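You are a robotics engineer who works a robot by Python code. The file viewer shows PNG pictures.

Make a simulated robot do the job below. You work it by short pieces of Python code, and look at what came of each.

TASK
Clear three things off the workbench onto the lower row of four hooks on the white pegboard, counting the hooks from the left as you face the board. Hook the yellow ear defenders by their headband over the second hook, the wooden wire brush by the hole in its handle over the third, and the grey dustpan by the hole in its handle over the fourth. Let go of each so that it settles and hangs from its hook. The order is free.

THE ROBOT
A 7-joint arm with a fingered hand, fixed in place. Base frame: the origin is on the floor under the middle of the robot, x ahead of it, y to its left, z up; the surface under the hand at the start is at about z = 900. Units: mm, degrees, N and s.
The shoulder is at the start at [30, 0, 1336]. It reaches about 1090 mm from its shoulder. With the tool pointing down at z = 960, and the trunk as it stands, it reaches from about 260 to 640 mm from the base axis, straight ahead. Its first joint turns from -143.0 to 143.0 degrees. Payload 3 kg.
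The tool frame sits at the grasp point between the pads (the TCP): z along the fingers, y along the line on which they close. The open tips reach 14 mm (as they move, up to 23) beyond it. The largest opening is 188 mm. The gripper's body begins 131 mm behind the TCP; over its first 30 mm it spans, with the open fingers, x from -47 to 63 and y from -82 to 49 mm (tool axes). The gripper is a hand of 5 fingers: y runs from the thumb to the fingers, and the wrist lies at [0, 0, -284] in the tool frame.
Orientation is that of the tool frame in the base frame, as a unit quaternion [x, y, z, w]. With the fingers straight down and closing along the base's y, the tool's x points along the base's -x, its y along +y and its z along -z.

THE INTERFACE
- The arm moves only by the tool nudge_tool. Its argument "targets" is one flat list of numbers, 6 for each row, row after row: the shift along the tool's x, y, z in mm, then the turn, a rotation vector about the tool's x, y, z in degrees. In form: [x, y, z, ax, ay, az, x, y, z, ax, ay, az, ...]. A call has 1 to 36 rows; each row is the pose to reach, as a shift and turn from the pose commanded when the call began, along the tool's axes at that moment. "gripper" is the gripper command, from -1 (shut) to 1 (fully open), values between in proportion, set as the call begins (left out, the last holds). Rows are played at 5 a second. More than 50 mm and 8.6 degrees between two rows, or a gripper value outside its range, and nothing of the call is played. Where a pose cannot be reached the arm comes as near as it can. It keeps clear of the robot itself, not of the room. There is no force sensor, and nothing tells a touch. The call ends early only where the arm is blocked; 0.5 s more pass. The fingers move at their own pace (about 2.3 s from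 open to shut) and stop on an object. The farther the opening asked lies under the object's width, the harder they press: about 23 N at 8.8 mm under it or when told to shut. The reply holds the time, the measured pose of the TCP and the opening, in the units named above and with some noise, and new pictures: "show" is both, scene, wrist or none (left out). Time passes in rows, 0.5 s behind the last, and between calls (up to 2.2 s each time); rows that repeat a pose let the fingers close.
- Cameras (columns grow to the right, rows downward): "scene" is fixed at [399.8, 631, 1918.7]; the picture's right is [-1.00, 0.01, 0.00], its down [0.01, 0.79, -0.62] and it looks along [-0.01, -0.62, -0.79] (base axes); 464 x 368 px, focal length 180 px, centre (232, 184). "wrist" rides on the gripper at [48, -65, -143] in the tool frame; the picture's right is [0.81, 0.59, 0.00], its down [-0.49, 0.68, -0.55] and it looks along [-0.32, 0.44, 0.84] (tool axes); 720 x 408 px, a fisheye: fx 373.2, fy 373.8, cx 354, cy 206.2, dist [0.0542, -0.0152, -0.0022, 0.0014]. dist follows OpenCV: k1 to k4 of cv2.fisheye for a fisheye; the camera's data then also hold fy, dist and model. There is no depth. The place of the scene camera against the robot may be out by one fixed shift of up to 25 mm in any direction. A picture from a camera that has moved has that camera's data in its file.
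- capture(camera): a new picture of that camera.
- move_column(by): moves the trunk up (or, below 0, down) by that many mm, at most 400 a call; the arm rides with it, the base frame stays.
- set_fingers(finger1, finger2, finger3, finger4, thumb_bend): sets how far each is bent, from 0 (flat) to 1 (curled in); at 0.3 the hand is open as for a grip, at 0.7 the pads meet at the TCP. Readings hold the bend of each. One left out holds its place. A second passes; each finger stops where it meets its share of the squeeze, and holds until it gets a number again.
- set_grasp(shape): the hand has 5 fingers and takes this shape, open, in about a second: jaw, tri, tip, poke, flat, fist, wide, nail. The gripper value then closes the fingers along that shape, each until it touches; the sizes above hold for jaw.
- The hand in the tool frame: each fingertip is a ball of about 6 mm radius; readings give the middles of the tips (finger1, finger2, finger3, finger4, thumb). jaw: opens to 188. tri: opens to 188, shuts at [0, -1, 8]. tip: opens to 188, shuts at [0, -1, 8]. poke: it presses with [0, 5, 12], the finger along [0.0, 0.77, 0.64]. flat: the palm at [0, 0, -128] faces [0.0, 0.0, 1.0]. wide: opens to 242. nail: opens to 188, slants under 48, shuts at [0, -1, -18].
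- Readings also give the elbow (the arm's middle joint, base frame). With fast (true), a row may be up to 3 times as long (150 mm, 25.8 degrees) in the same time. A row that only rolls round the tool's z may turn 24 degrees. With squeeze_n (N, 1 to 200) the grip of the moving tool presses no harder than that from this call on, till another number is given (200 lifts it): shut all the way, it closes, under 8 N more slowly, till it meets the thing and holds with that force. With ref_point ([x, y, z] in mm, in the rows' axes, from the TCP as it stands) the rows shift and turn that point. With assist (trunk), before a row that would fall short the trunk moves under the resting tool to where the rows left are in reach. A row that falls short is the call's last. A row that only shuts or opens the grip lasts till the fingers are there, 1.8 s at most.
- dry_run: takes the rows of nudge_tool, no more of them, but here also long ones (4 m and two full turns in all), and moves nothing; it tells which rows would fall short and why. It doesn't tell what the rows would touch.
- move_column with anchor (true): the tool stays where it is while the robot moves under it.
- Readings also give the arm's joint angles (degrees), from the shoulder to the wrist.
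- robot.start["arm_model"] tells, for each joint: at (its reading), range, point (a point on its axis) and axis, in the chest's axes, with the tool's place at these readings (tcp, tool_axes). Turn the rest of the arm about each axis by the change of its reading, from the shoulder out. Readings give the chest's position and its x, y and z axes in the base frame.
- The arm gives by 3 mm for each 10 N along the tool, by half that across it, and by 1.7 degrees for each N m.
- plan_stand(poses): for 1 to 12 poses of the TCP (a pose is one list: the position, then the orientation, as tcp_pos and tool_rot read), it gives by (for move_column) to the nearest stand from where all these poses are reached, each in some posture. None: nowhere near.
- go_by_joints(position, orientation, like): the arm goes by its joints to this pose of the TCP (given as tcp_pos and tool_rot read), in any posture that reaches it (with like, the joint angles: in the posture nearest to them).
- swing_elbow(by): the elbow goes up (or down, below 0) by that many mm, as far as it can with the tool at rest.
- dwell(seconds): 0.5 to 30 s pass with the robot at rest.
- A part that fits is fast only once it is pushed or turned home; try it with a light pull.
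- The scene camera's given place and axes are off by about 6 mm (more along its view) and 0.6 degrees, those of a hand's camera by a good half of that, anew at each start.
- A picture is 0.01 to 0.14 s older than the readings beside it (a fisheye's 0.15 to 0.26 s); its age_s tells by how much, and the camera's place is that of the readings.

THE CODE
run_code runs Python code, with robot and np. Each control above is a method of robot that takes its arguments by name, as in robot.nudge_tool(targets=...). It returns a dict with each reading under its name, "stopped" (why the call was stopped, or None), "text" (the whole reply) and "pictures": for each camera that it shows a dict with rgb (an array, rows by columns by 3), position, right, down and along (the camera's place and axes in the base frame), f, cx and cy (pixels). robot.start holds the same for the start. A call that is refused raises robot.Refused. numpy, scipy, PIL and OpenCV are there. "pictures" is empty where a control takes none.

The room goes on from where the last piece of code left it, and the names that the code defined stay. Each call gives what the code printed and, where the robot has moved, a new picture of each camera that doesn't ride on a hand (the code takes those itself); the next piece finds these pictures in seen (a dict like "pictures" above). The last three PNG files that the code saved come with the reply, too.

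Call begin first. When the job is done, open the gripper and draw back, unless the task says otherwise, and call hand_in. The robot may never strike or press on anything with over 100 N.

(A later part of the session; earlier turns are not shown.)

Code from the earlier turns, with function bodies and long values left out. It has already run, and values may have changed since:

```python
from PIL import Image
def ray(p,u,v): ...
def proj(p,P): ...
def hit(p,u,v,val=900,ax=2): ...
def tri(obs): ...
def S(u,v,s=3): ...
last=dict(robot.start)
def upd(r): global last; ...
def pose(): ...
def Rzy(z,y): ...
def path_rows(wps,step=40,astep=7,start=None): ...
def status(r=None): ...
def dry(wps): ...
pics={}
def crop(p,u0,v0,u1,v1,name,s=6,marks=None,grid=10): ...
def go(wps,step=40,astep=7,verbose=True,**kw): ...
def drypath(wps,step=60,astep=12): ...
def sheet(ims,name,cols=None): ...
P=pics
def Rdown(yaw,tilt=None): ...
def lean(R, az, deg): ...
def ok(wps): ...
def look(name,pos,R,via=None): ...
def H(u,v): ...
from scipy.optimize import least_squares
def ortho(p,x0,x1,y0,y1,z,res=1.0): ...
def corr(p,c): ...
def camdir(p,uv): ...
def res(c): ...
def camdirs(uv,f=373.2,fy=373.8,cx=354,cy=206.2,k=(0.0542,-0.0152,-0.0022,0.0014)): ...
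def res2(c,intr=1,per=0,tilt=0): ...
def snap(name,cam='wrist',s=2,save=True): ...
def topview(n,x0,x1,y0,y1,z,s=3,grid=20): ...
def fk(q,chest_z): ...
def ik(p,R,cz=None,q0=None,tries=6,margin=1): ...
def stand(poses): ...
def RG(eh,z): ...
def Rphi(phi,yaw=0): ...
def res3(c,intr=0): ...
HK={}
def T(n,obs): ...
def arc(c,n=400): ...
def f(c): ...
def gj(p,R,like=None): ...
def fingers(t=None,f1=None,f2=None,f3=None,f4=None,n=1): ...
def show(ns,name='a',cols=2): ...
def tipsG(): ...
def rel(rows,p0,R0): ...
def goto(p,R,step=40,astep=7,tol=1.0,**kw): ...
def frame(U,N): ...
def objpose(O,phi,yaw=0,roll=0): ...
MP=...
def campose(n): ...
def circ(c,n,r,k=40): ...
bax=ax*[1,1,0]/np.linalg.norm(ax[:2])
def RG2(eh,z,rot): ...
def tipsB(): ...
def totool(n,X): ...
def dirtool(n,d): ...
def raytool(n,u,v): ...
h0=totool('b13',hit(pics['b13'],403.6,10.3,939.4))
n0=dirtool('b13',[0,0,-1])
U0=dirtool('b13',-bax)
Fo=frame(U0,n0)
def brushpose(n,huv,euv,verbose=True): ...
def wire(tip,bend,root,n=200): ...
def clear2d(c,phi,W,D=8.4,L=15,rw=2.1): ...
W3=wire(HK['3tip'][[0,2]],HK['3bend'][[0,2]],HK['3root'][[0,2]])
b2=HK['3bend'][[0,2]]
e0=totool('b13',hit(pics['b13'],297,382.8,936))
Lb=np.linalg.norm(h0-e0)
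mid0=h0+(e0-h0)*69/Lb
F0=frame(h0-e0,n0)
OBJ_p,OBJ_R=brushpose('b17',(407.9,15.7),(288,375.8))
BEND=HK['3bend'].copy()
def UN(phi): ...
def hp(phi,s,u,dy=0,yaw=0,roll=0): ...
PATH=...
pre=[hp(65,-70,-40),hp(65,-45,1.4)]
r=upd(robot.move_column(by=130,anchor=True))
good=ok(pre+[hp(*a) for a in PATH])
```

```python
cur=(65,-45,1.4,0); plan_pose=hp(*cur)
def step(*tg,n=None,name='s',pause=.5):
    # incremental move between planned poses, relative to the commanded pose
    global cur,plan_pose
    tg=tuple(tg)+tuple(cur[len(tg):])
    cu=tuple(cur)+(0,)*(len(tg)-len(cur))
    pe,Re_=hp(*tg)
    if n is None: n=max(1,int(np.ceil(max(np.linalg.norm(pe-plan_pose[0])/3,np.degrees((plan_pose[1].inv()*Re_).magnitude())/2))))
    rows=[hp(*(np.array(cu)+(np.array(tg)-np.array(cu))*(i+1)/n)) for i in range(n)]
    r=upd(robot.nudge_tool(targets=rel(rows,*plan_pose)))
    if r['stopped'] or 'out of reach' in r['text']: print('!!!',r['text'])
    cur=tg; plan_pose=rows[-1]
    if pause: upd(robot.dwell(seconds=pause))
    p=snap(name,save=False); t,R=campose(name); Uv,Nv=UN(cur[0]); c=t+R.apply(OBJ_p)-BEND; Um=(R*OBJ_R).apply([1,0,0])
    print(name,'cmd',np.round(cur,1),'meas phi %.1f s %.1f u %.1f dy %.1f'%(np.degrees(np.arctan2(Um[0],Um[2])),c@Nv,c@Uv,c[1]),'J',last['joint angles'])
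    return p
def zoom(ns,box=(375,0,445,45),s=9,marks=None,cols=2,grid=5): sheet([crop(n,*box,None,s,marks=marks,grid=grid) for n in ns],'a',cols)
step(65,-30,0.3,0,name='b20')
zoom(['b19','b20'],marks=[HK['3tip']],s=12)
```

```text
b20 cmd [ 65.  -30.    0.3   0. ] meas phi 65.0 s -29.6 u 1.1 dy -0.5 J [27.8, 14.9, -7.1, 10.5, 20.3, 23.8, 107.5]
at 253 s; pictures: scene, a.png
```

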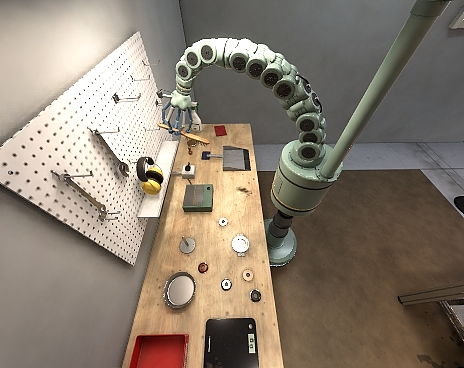

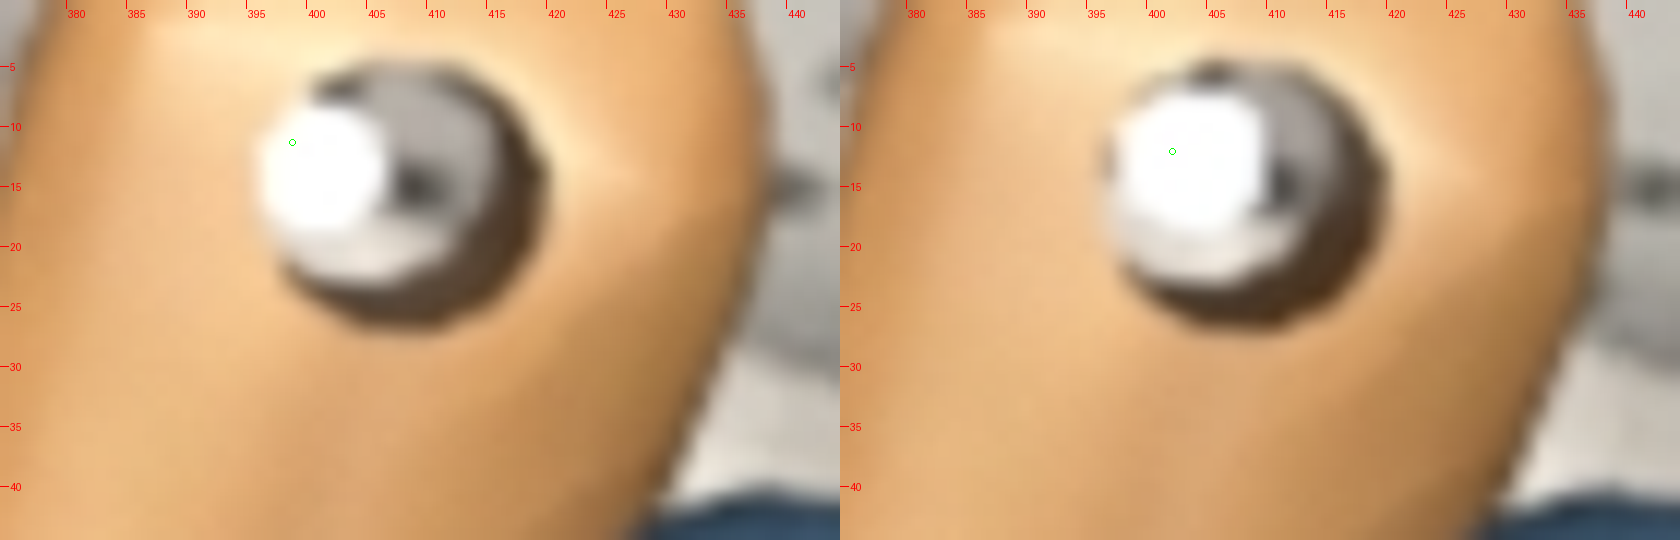

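```python
step(65,-23,0.1,0.2,name='b21'); step(64,-16,0.2,0.2,name='b22'); step(62,-11,0.4,0.2,name='b23')
zoom(['b20','b21','b22','b23'],marks=[HK['3tip']],s=10); print(tipsG())
```

```text
b21 cmd [ 65.  -23.    0.1   0.2] meas phi 64.9 s -21.9 u 0.9 dy -1.1 J [27.7, 15.1, -7.2, 10.4, 20.2, 23.5, 107.7]
b22 cmd [ 64.  -16.    0.2   0.2] meas phi 64.1 s -15.5 u -0.1 dy -0.4 J [27.3, 14.9, -7.1, 11.2, 20.8, 22.4, 106.6]
b23 cmd [ 62.  -11.    0.4   0.2] meas phi 62.1 s -11.4 u 0.0 dy -0.2 J [26.4, 14.4, -6.6, 12.9, 22.0, 20.4, 104.2]
[[34.1, 26.2, 8.3], [-4.2, 12.4, 5.2], [-58.1, 0.2, 15.4], [-5.6, -16.0, 5.4], [13.7, -10.1, 8.6]]
at 257 s; pictures: scene, a.png
```

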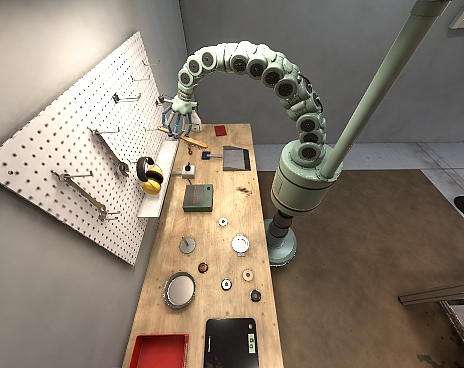

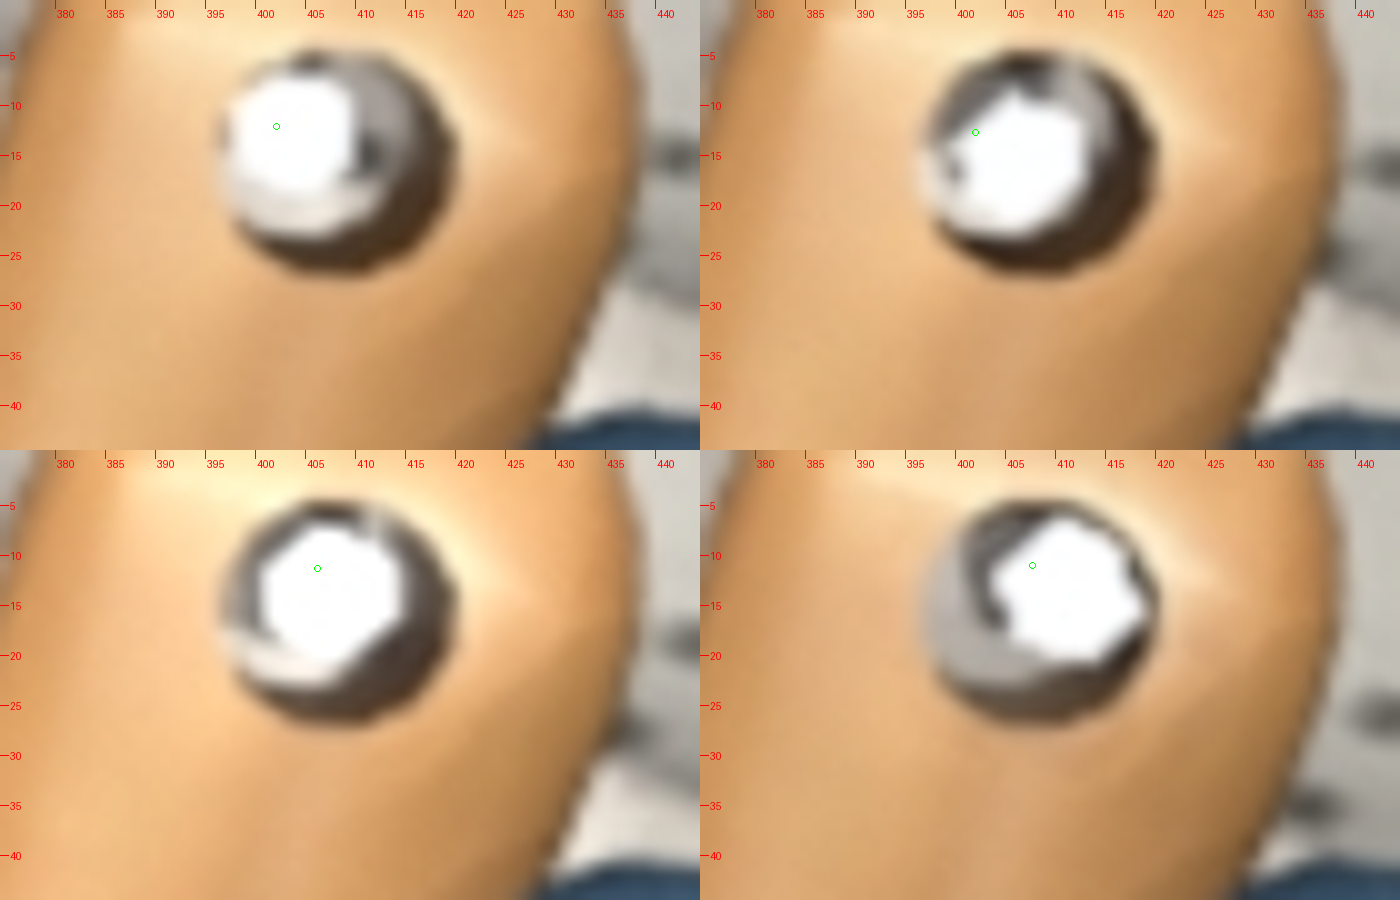

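```python
step(58,-8,0.9,-0.5,name='b24'); step(52,-6,1.5,-0.5,name='b25'); step(45,-3,1.9,-0.5,name='b26'); step(40,-1.5,2.0,-0.5,name='b27')
zoom(['b24','b25','b26','b27'],marks=[HK['3tip'],HK['3bend']],s=10); print(tipsG())
```

```text
b24 cmd [58.  -8.   0.9 -0.5] meas phi 58.2 s -6.8 u 0.2 dy -0.4 J [24.4, 13.4, -5.1, 15.6, 24.3, 16.9, 99.2]
b25 cmd [52.  -6.   1.5 -0.5] meas phi 52.1 s -5.8 u 2.4 dy -0.4 J [20.2, 12.3, -1.5, 18.9, 26.8, 12.1, 90.9]
b26 cmd [45.  -3.   1.9 -0.5] meas phi 44.7 s -3.4 u 2.1 dy 0.2 J [13.2, 11.5, 6.7, 22.0, 27.0, 6.5, 78.4]
b27 cmd [40.  -1.5  2.  -0.5] meas phi 39.7 s -1.5 u 2.1 dy -0.2 J [7.8, 11.1, 14.4, 23.4, 24.0, 2.9, 69.4]
[[34.1, 26.2, 8.3], [-4.2, 12.4, 5.2], [-57.5, -0.6, 16.1], [-5.6, -16.0, 5.4], [14.2, -11.1, 9.5]]
at 263 s; pictures: scene, a.png
```

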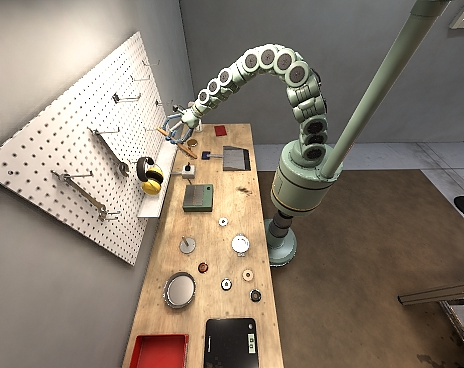

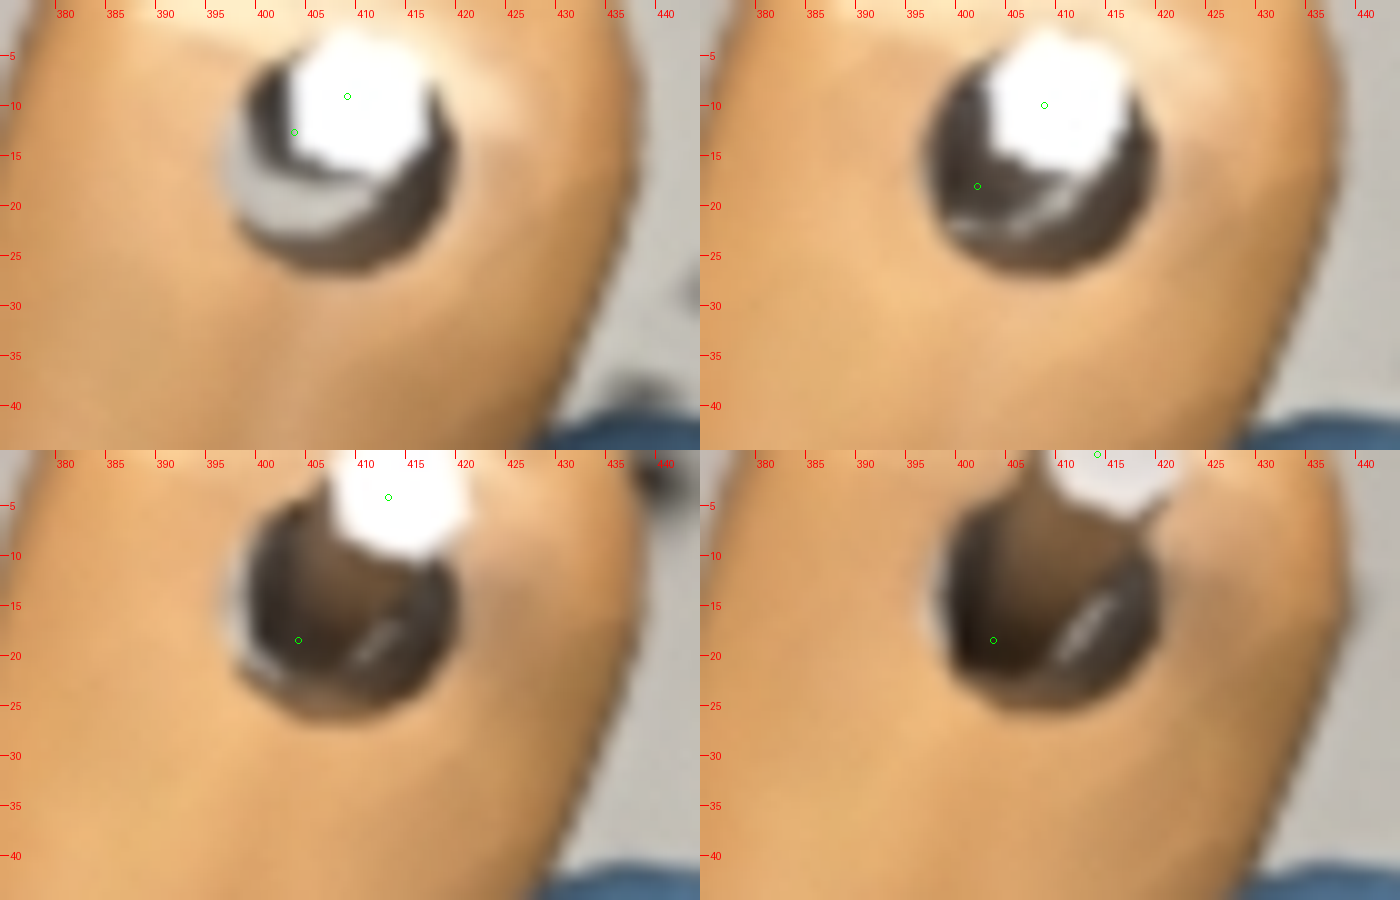

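```python
step(35,0,2.3,-0.6,name='b28'); step(30,1.5,2.3,-0.6,name='b29'); step(25,3.5,2.2,-0.6,name='b30'); step(22.5,5,2.2,-0.6,name='b31')
zoom(['b28','b29','b30','b31'],marks=[HK['3tip'],HK['3bend']],s=10); print(tipsG())
Image.fromarray(pics['b31']['rgb']).resize((1440,816),Image.LANCZOS).save('b.png')
```

```text
b28 cmd [35.   0.   2.3 -0.6] meas phi 35.1 s -0.3 u 2.8 dy -1.4 J [2.5, 10.7, 23.0, 24.2, 18.2, 0.0, 61.4]
b29 cmd [30.   1.5  2.3 -0.6] meas phi 30.0 s 1.9 u 3.2 dy 0.1 J [-3.4, 10.2, 32.6, 23.9, 9.8, -1.8, 54.0]
b30 cmd [25.   3.5  2.2 -0.6] meas phi 24.9 s 3.1 u 0.8 dy 0.2 J [-4.5, 10.7, 36.8, 24.3, -25.9, -3.7, 81.2]
b31 cmd [22.5  5.   2.2 -0.6] meas phi 22.7 s 4.0 u 2.2 dy 0.2 J [-3.4, 11.3, 36.5, 24.8, -37.2, -5.1, 91.7]
[[34.1, 24.0, 9.1], [-4.2, 12.4, 5.2], [-56.5, -0.1, 15.9], [-5.6, -16.0, 5.4], [14.2, -11.1, 9.5]]
at 269 s; pictures: scene, a.png, b.png
```

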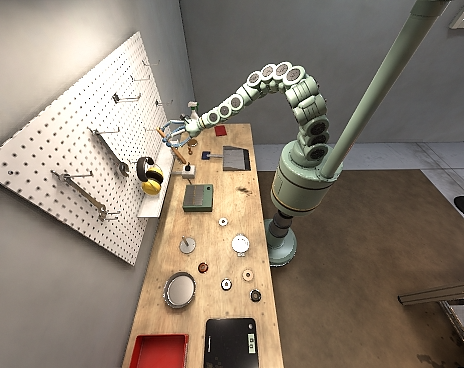

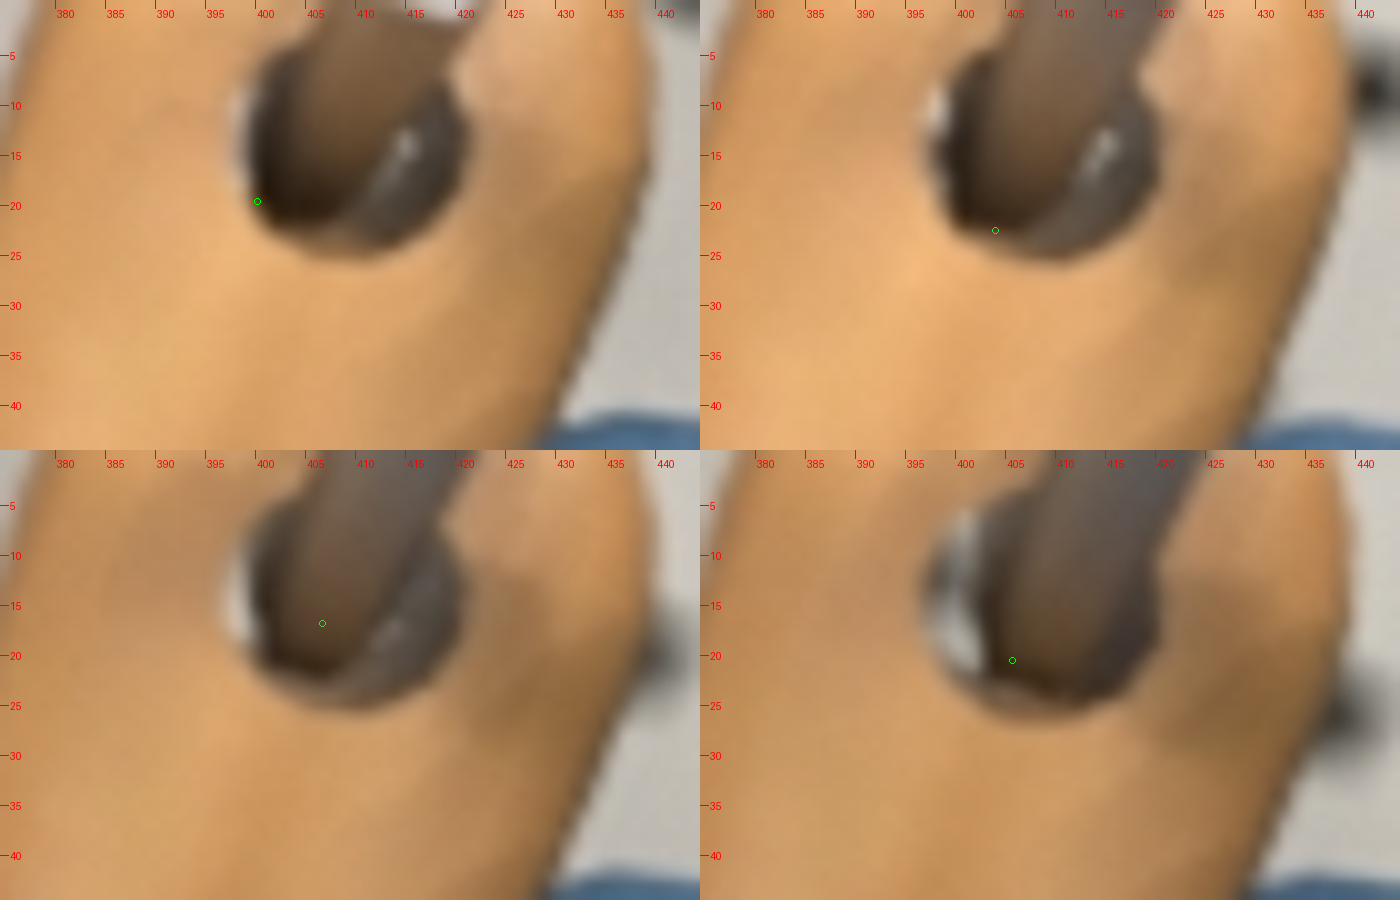

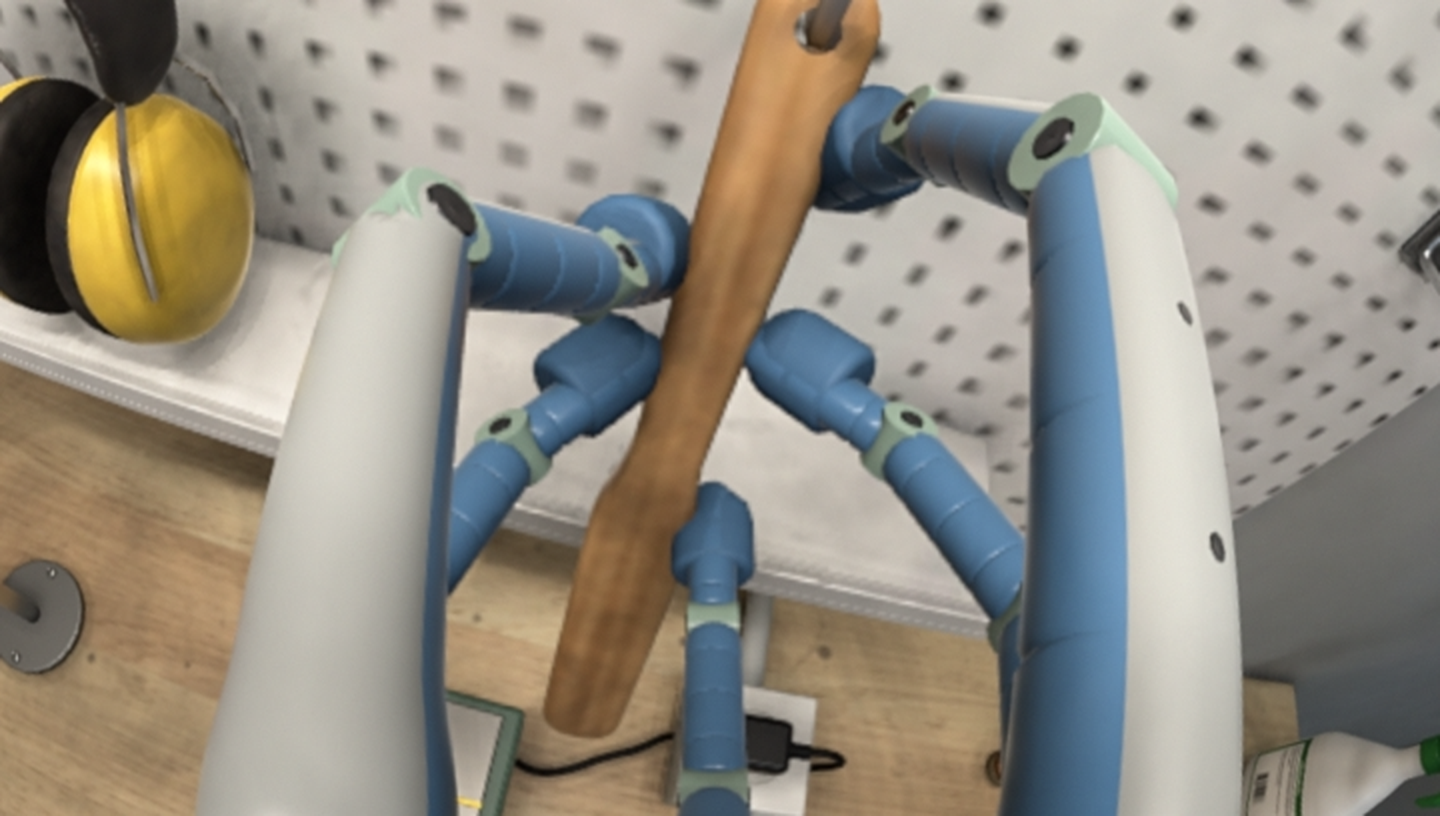

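```python
def brush_state(n,huv,euv):
    c,Rr=brushpose(n,huv,euv); t,R=campose(n); C=t+R.apply(c); Ro=R*Rr; Um=Ro.apply([1,0,0])
    lip=Ro.inv().apply(np.array([729.5,C[1],1200])-C)
    print('hole',C,'phi',np.degrees(np.arctan2(Um[0],Um[2])),'lip in brush frame (bristle tips at 32)',lip)
brush_state('b31',(408.8,15.0),(288.5,368))
step(22,7,2.2,-1.0,name='b32'); step(21.5,8.5,2.2,-1.0,name='b33')
sheet([crop(n,375,0,445,45,None,8,grid=5) for n in ('b31','b32','b33')]+[crop(n,255,345,325,390,None,8,grid=5) for n in ('b31','b32','b33')],'a',3); print(tipsG())
```

```text
hole mid [ 55.5 -42.6   1.1] dist [138.6 298. ] rot [-0.1  3.6  2.3]
hole [ 755.6 -133.7 1383.1] phi 20.691323360504043 lip in brush frame (bristle tips at 32) [-180.6    0.6   40.3]
b32 cmd [22.   7.   2.2 -1. ] meas phi 22.0 s 6.7 u 2.8 dy -1.2 J [-3.6, 11.6, 36.8, 24.6, -41.1, -5.4, 95.1]
b33 cmd [21.5  8.5  2.2 -1. ] meas phi 21.5 s 6.9 u 2.3 dy -1.5 J [-2.6, 11.9, 35.6, 24.8, -43.8, -5.9, 99.7]
[[34.1, 24.0, 9.1], [-4.2, 12.4, 5.2], [-56.6, 0.1, 15.0], [-5.6, -16.0, 5.4], [14.2, -11.1, 9.5]]
at 272 s; pictures: scene, a.png
```

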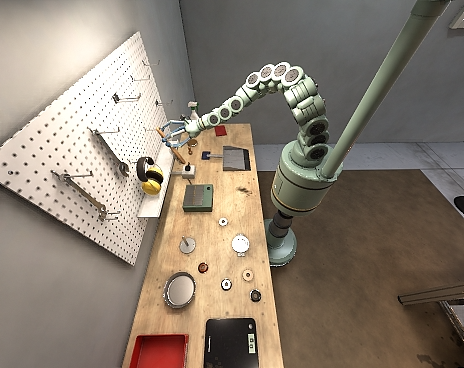

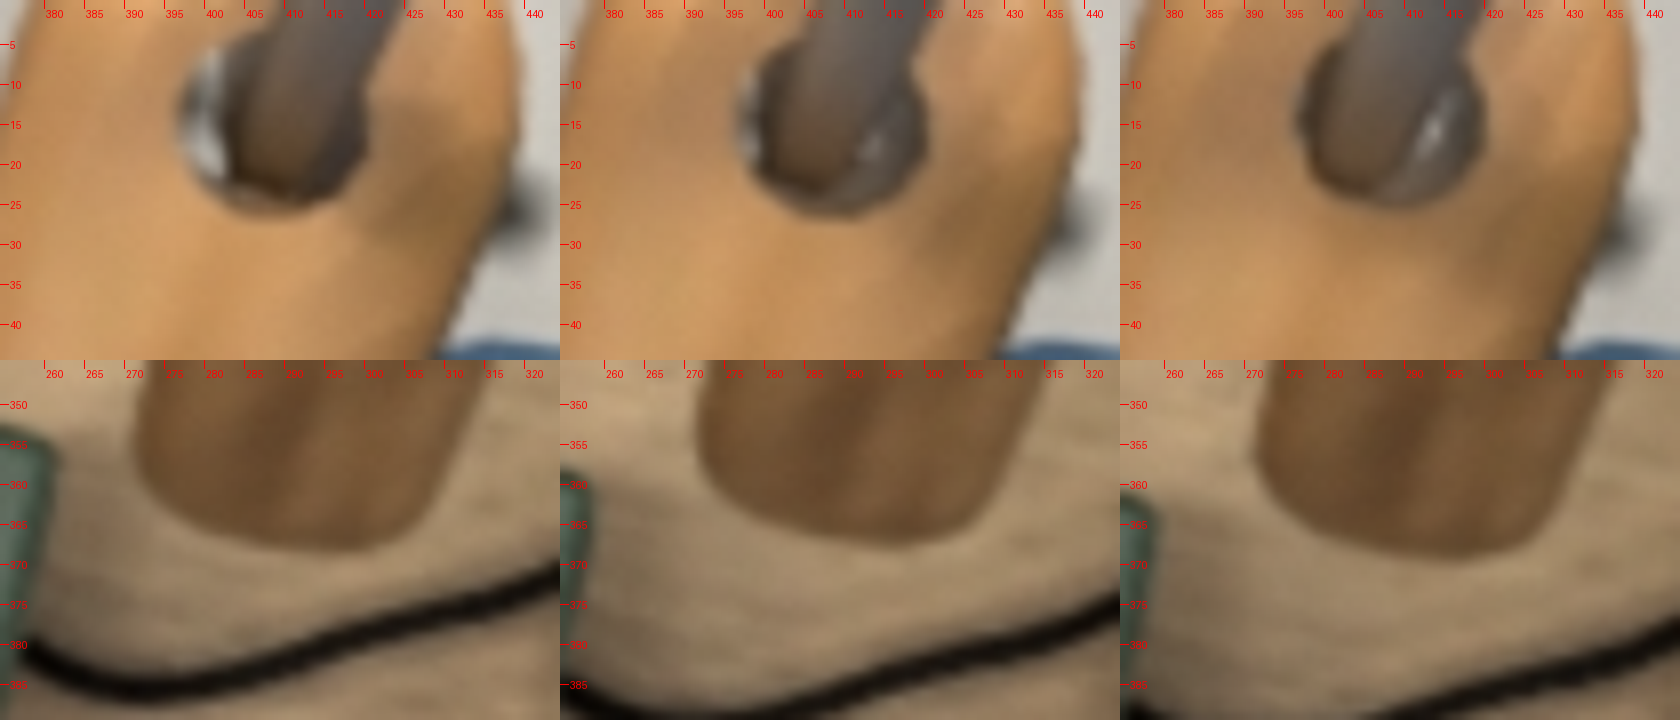

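```python
fingers(t=.53,f1=.4,f2=.54,f3=.33,f4=.54,n=2.5); snap('b34',save=False)
t,R=pose(); z=R.apply([0,0,1])
wp=[(t-z*25+[0,-2,0],R),(t-z*70+[0,-2,10],R)]
if ok(wp): go(wp,step=8)
upd(robot.dwell(seconds=1)); snap('b35',save=False)
show(['b34','b35'])
```

```text
bend [0.4, 0.54, 0.33, 0.54, 0.52] tips(grip frame) [[62.1, 45.8, 8.0], [-13.7, 42.0, 7.2], [-92.3, -0.1, 7.9], [-13.3, -41.6, 8.6], [36.6, -27.7, 7.2]]
t 276.9 pos [668.1, -141.8, 1353.2] z [0.918, 0.047, -0.394] y [-0.204, -0.796, -0.57] w 61.2 J [17.7, 9.5, 25.7, 31.1, -35.2, -8.7, 98.6] trunk [-414.0, 76.0] stopped None
at 278 s; pictures: scene, a.png
```

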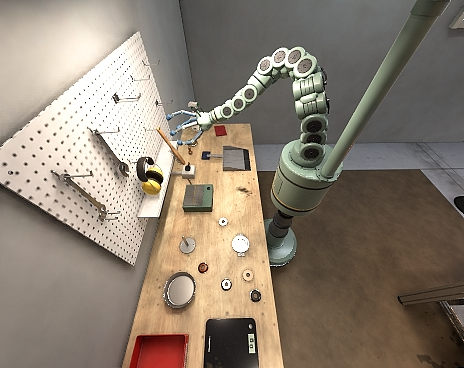

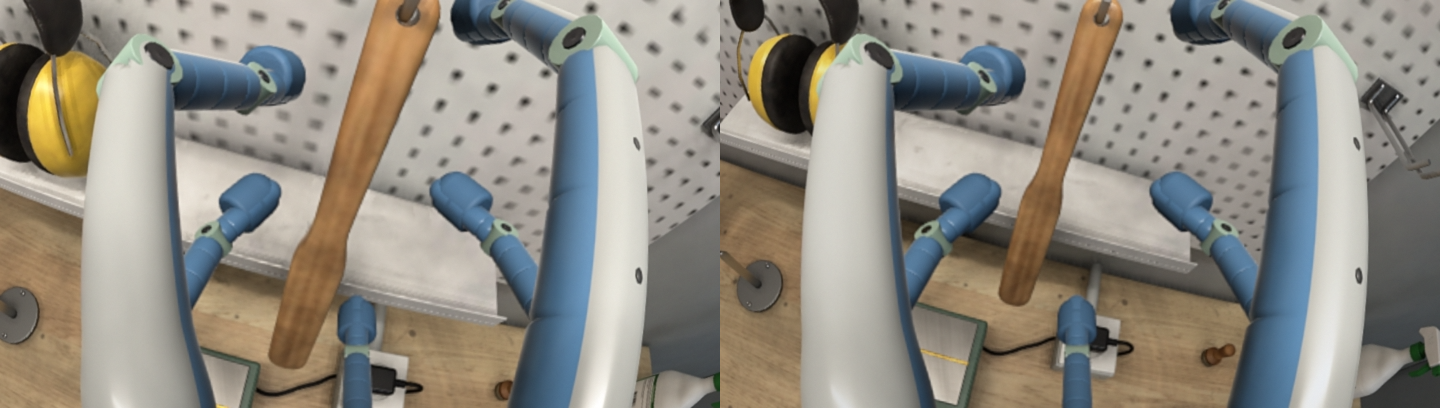

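```python
upd(robot.set_grasp(shape='wide')) if False else None
wp=[([610,-200,1400],Rphi(35)),([640,-330,1390],Rphi(15,yaw=45))]
if ok(wp):
    go(wp[:1],step=25,astep=5); upd(robot.set_grasp(shape='jaw')); go(wp[1:],step=25,astep=5)
    upd(robot.dwell(seconds=.5)); p=snap('v1')
    t,R=pose(); print(t+R.apply(np.array(last['fingertips'])))
```

```text
would fall short: row 7 (row 7: the arm can't take that pose from this posture; short by 11.0 mm and 4.0 degrees; no clear posture reaches the last pose from here; it does with the tool turned by [4.0, -8.0, -12.0] degrees about the base axes; with assist the robot looks for a place from which the rows are in reach)
fingertips at the last pose, as now bent (base frame): [[688.0, -344.0, 1449.0], [671.0, -356.0, 1376.0], [628.0, -341.0, 1299.0], [613.0, -298.0, 1375.0], [632.0, -299.0, 1425.0]]
at 278 s; pictures: scene
```

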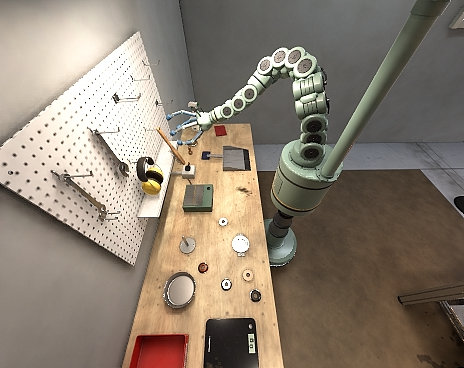

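```python
wp=[([610,-200,1400],Rphi(35)),([630,-260,1410],Rphi(20,yaw=25))]
if ok(wp):
    go(wp[:1],step=25,astep=5); upd(robot.set_grasp(shape='jaw')); go(wp[1:],step=25,astep=5)
    upd(robot.dwell(seconds=.5)); p=snap('v1')
```

```text
t 279.9 pos [608.9, -199.7, 1400.8] z [0.82, -0.002, -0.572] y [-0.462, -0.592, -0.66] w 61.2 J [22.5, 5.0, 21.4, 29.0, -16.6, 0.9, 107.8] trunk [-414.0, 76.0] stopped None
t 283.4 pos [629.9, -261.2, 1409.1] z [0.853, 0.396, -0.339] y [-0.001, -0.649, -0.76] w 187.2 J [6.7, 12.9, 36.6, 12.5, 23.6, 22.5, 40.2] trunk [-414.0, 76.0] stopped None
at 284 s; pictures: scene, v1.png
```

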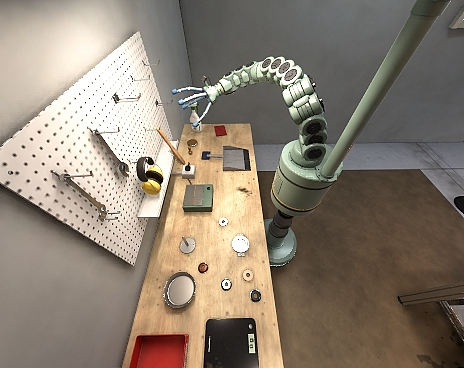

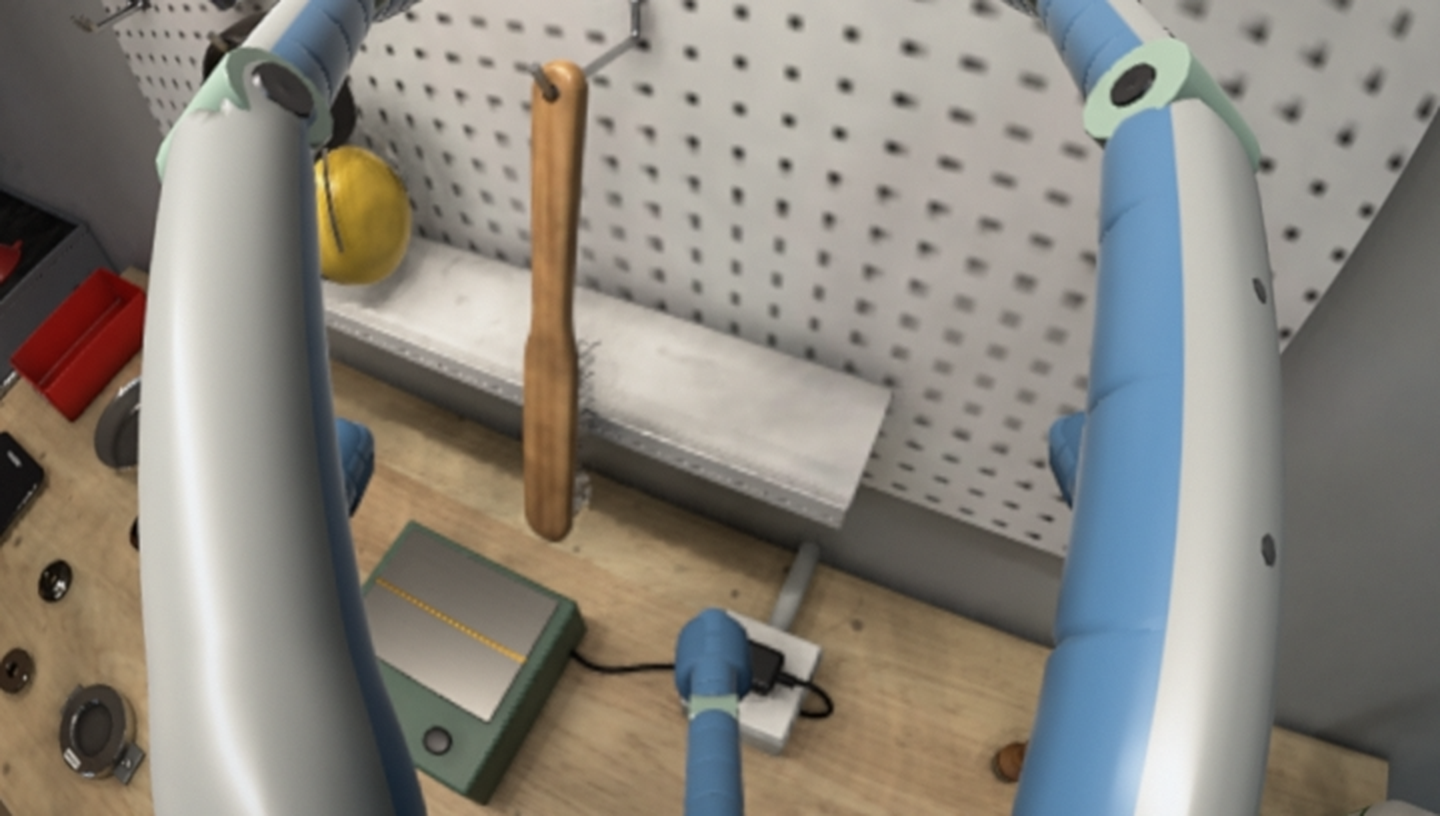

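```python
ph=HK['ph'].copy()
wp=[([580,-280,1350],Rphi(50)),([500,-330,1200],Rphi(85))]
if ok(wp): go(wp,step=30,astep=6)
r=upd(robot.move_column(by=-100,anchor=True)); status(r)
Rl=Rphi(85)
print(stand([([510,-408,1000],Rl),([500,-408,955],Rphi(88)),([550,-408,1000],Rphi(80))]))
for n,tp,R in (('d1',[500,-408,1005],Rphi(85)),('d2',[545,-408,1005],Rphi(80)),('d3',[515,-350,1005],Rphi(85)),('d4',[505,-455,1005],Rphi(80))):
    if ok([(tp,R)]):
        go([(tp,R)],step=25); upd(robot.dwell(seconds=.5)); snap(n,save=False)
ims=[]
for n in ('d1','d2','d3','d4'):
  if n in pics:
    u,v=proj(pics[n],ph).astype(int); ims.append(crop(n,u-30,max(v-30,0),u+30,max(v-30,0)+60,None,10))
sheet(ims,'a',2); show(['d1','d2','d3','d4'],'b')
```

```text
t 287.0 pos [499.7, -328.5, 1199.4] z [0.085, 0.004, -0.996] y [-0.804, -0.591, -0.071] w 187.2 J [49.2, 17.9, -9.8, 14.4, 16.0, 21.3, 104.4] trunk [-414.0, 76.0] stopped None
t 289.2 pos [500.1, -328.9, 1199.6] z [0.087, 0.003, -0.996] y [-0.804, -0.591, -0.072] w 187.2 J [47.9, 16.1, -7.7, 11.4, 13.4, 27.1, 106.2] trunk [-314.0, 176.0] stopped None
by: 0.0
t 291.9 pos [500.2, -406.9, 1006.7] z [0.082, -0.002, -0.997] y [-0.811, -0.582, -0.066] w 187.2 J [52.8, 24.6, -7.3, 9.2, 7.6, 21.9, 102.7] trunk [-314.0, 176.0] stopped None
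t 293.3 pos [544.2, -408.2, 1003.2] z [0.173, 0.002, -0.985] y [-0.795, -0.59, -0.141] w 187.2 J [55.6, 26.5, -9.6, 6.7, 10.3, 21.9, 103.7] trunk [-314.0, 176.0] stopped None
t 294.9 pos [517.3, -350.7, 1004.8] z [0.088, 0.0, -0.996] y [-0.805, -0.589, -0.071] w 187.2 J [52.3, 23.0, -11.2, 11.9, 12.4, 19.4, 106.9] trunk [-314.0, 176.0] stopped None
t 297.5 pos [506.7, -454.5, 1004.2] z [0.17, -0.004, -0.985] y [-0.8, -0.585, -0.136] w 187.2 J [55.9, 26.7, -6.0, 6.4, 9.4, 22.4, 97.0] trunk [-314.0, 176.0] stopped None
at 298 s; pictures: scene, a.png, b.png
```

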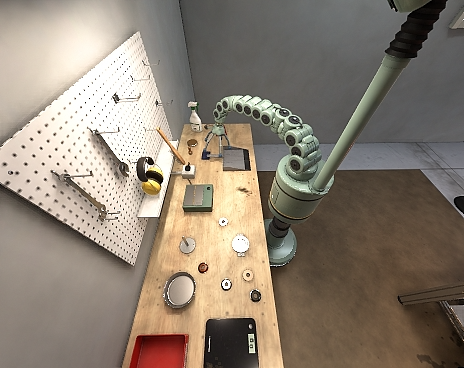

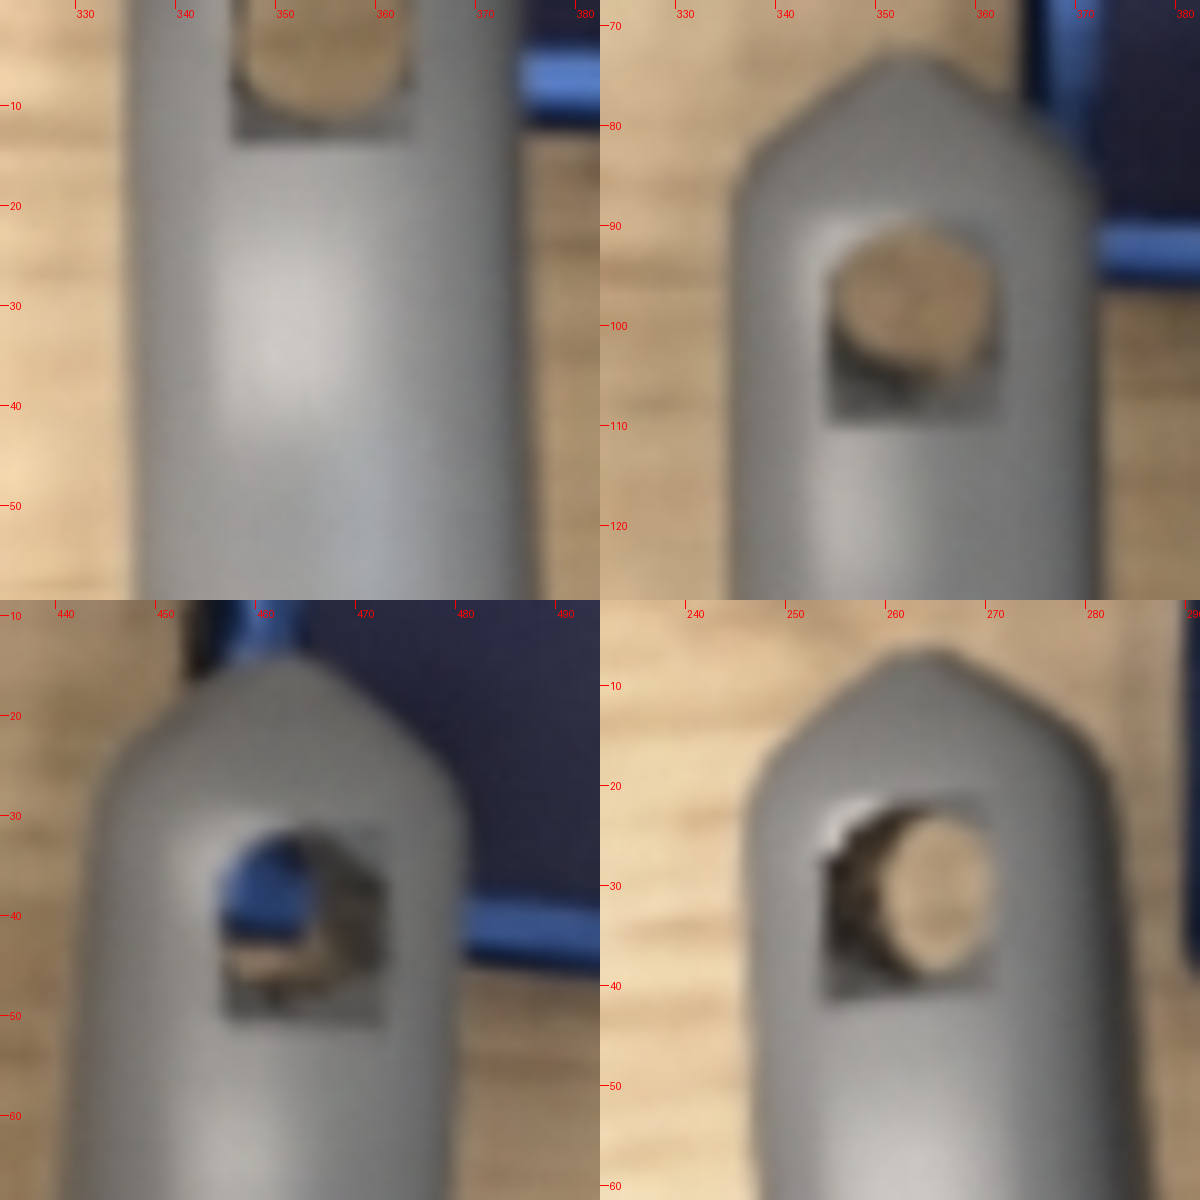

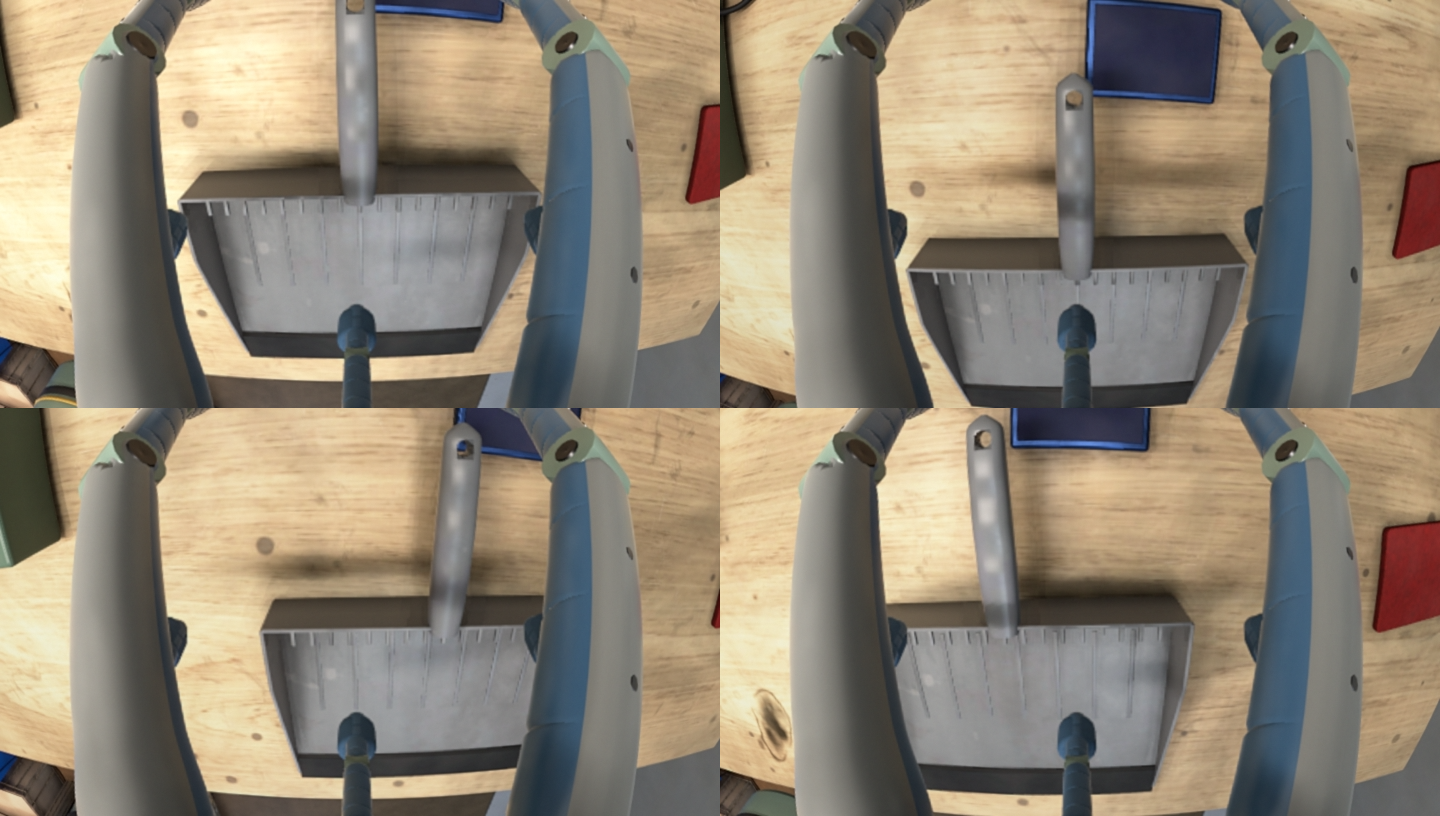

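```python
T('pc1',[(P['d1'],345.6,13.8),(P['d2'],345.2,110),(P['d3'],456.6,50.8),(P['d4'],254,41.8)])
T('pc2',[(P['d1'],363.6,13.8),(P['d2'],362.5,110.2),(P['d3'],473,51.3),(P['d4'],270.8,40.3)])
T('ptip',[(P['d2'],353.3,72.3),(P['d3'],463,14),(P['d4'],263.8,6.3)])
T('ptop',[(P['d2'],353.8,98.3),(P['d3'],464.6,39.7),(P['d4'],262,30.2)])
T('pbot',[(P['d2'],353.8,97),(P['d3'],458.3,39.3),(P['d4'],267.3,30.6)])
T('pL',[(P['d1'],179,203),(P['d2'],186.5,270.5),(P['d3'],260.5,222)]); T('pR',[(P['d1'],539,193),(P['d2'],526.5,264.5),(P['d4'],473.5,217)])
sheet([topview(n,430,590,-440,-375,950,8,10) for n in ('d2','d3','d4')],'a',1)
```

```text
pc1 [ 565.4 -403.2  960.8] [[-1.1, 1.6], [0.1, -0.9], [1.1, -1.6], [-0.0, 1.0]]
pc2 [ 565.4 -412.1  960.5] [[-0.9, 1.3], [-0.2, -1.3], [1.2, -1.1], [0.0, 1.2]]
ptip [ 584.5 -407.3  952.9] [[-0.2, -0.2], [0.5, -1.1], [-0.1, 1.3]]
ptop [ 571.  -407.4  959. ] [[-0.6, -0.3], [0.7, -1.1], [0.1, 1.4]]
pbot [ 570.8 -407.3  947.2] [[-0.5, -0.9], [1.0, -1.5], [-0.3, 2.5]]
pL [ 454.9 -287.5  946.4] [[-0.6, 0.1], [0.5, -0.9], [0.2, 1.0]]
pR [ 457.2 -531.6  944.4] [[0.0, 1.3], [0.2, -0.6], [-0.3, -0.7]]
at 298 s; pictures: a.png
```

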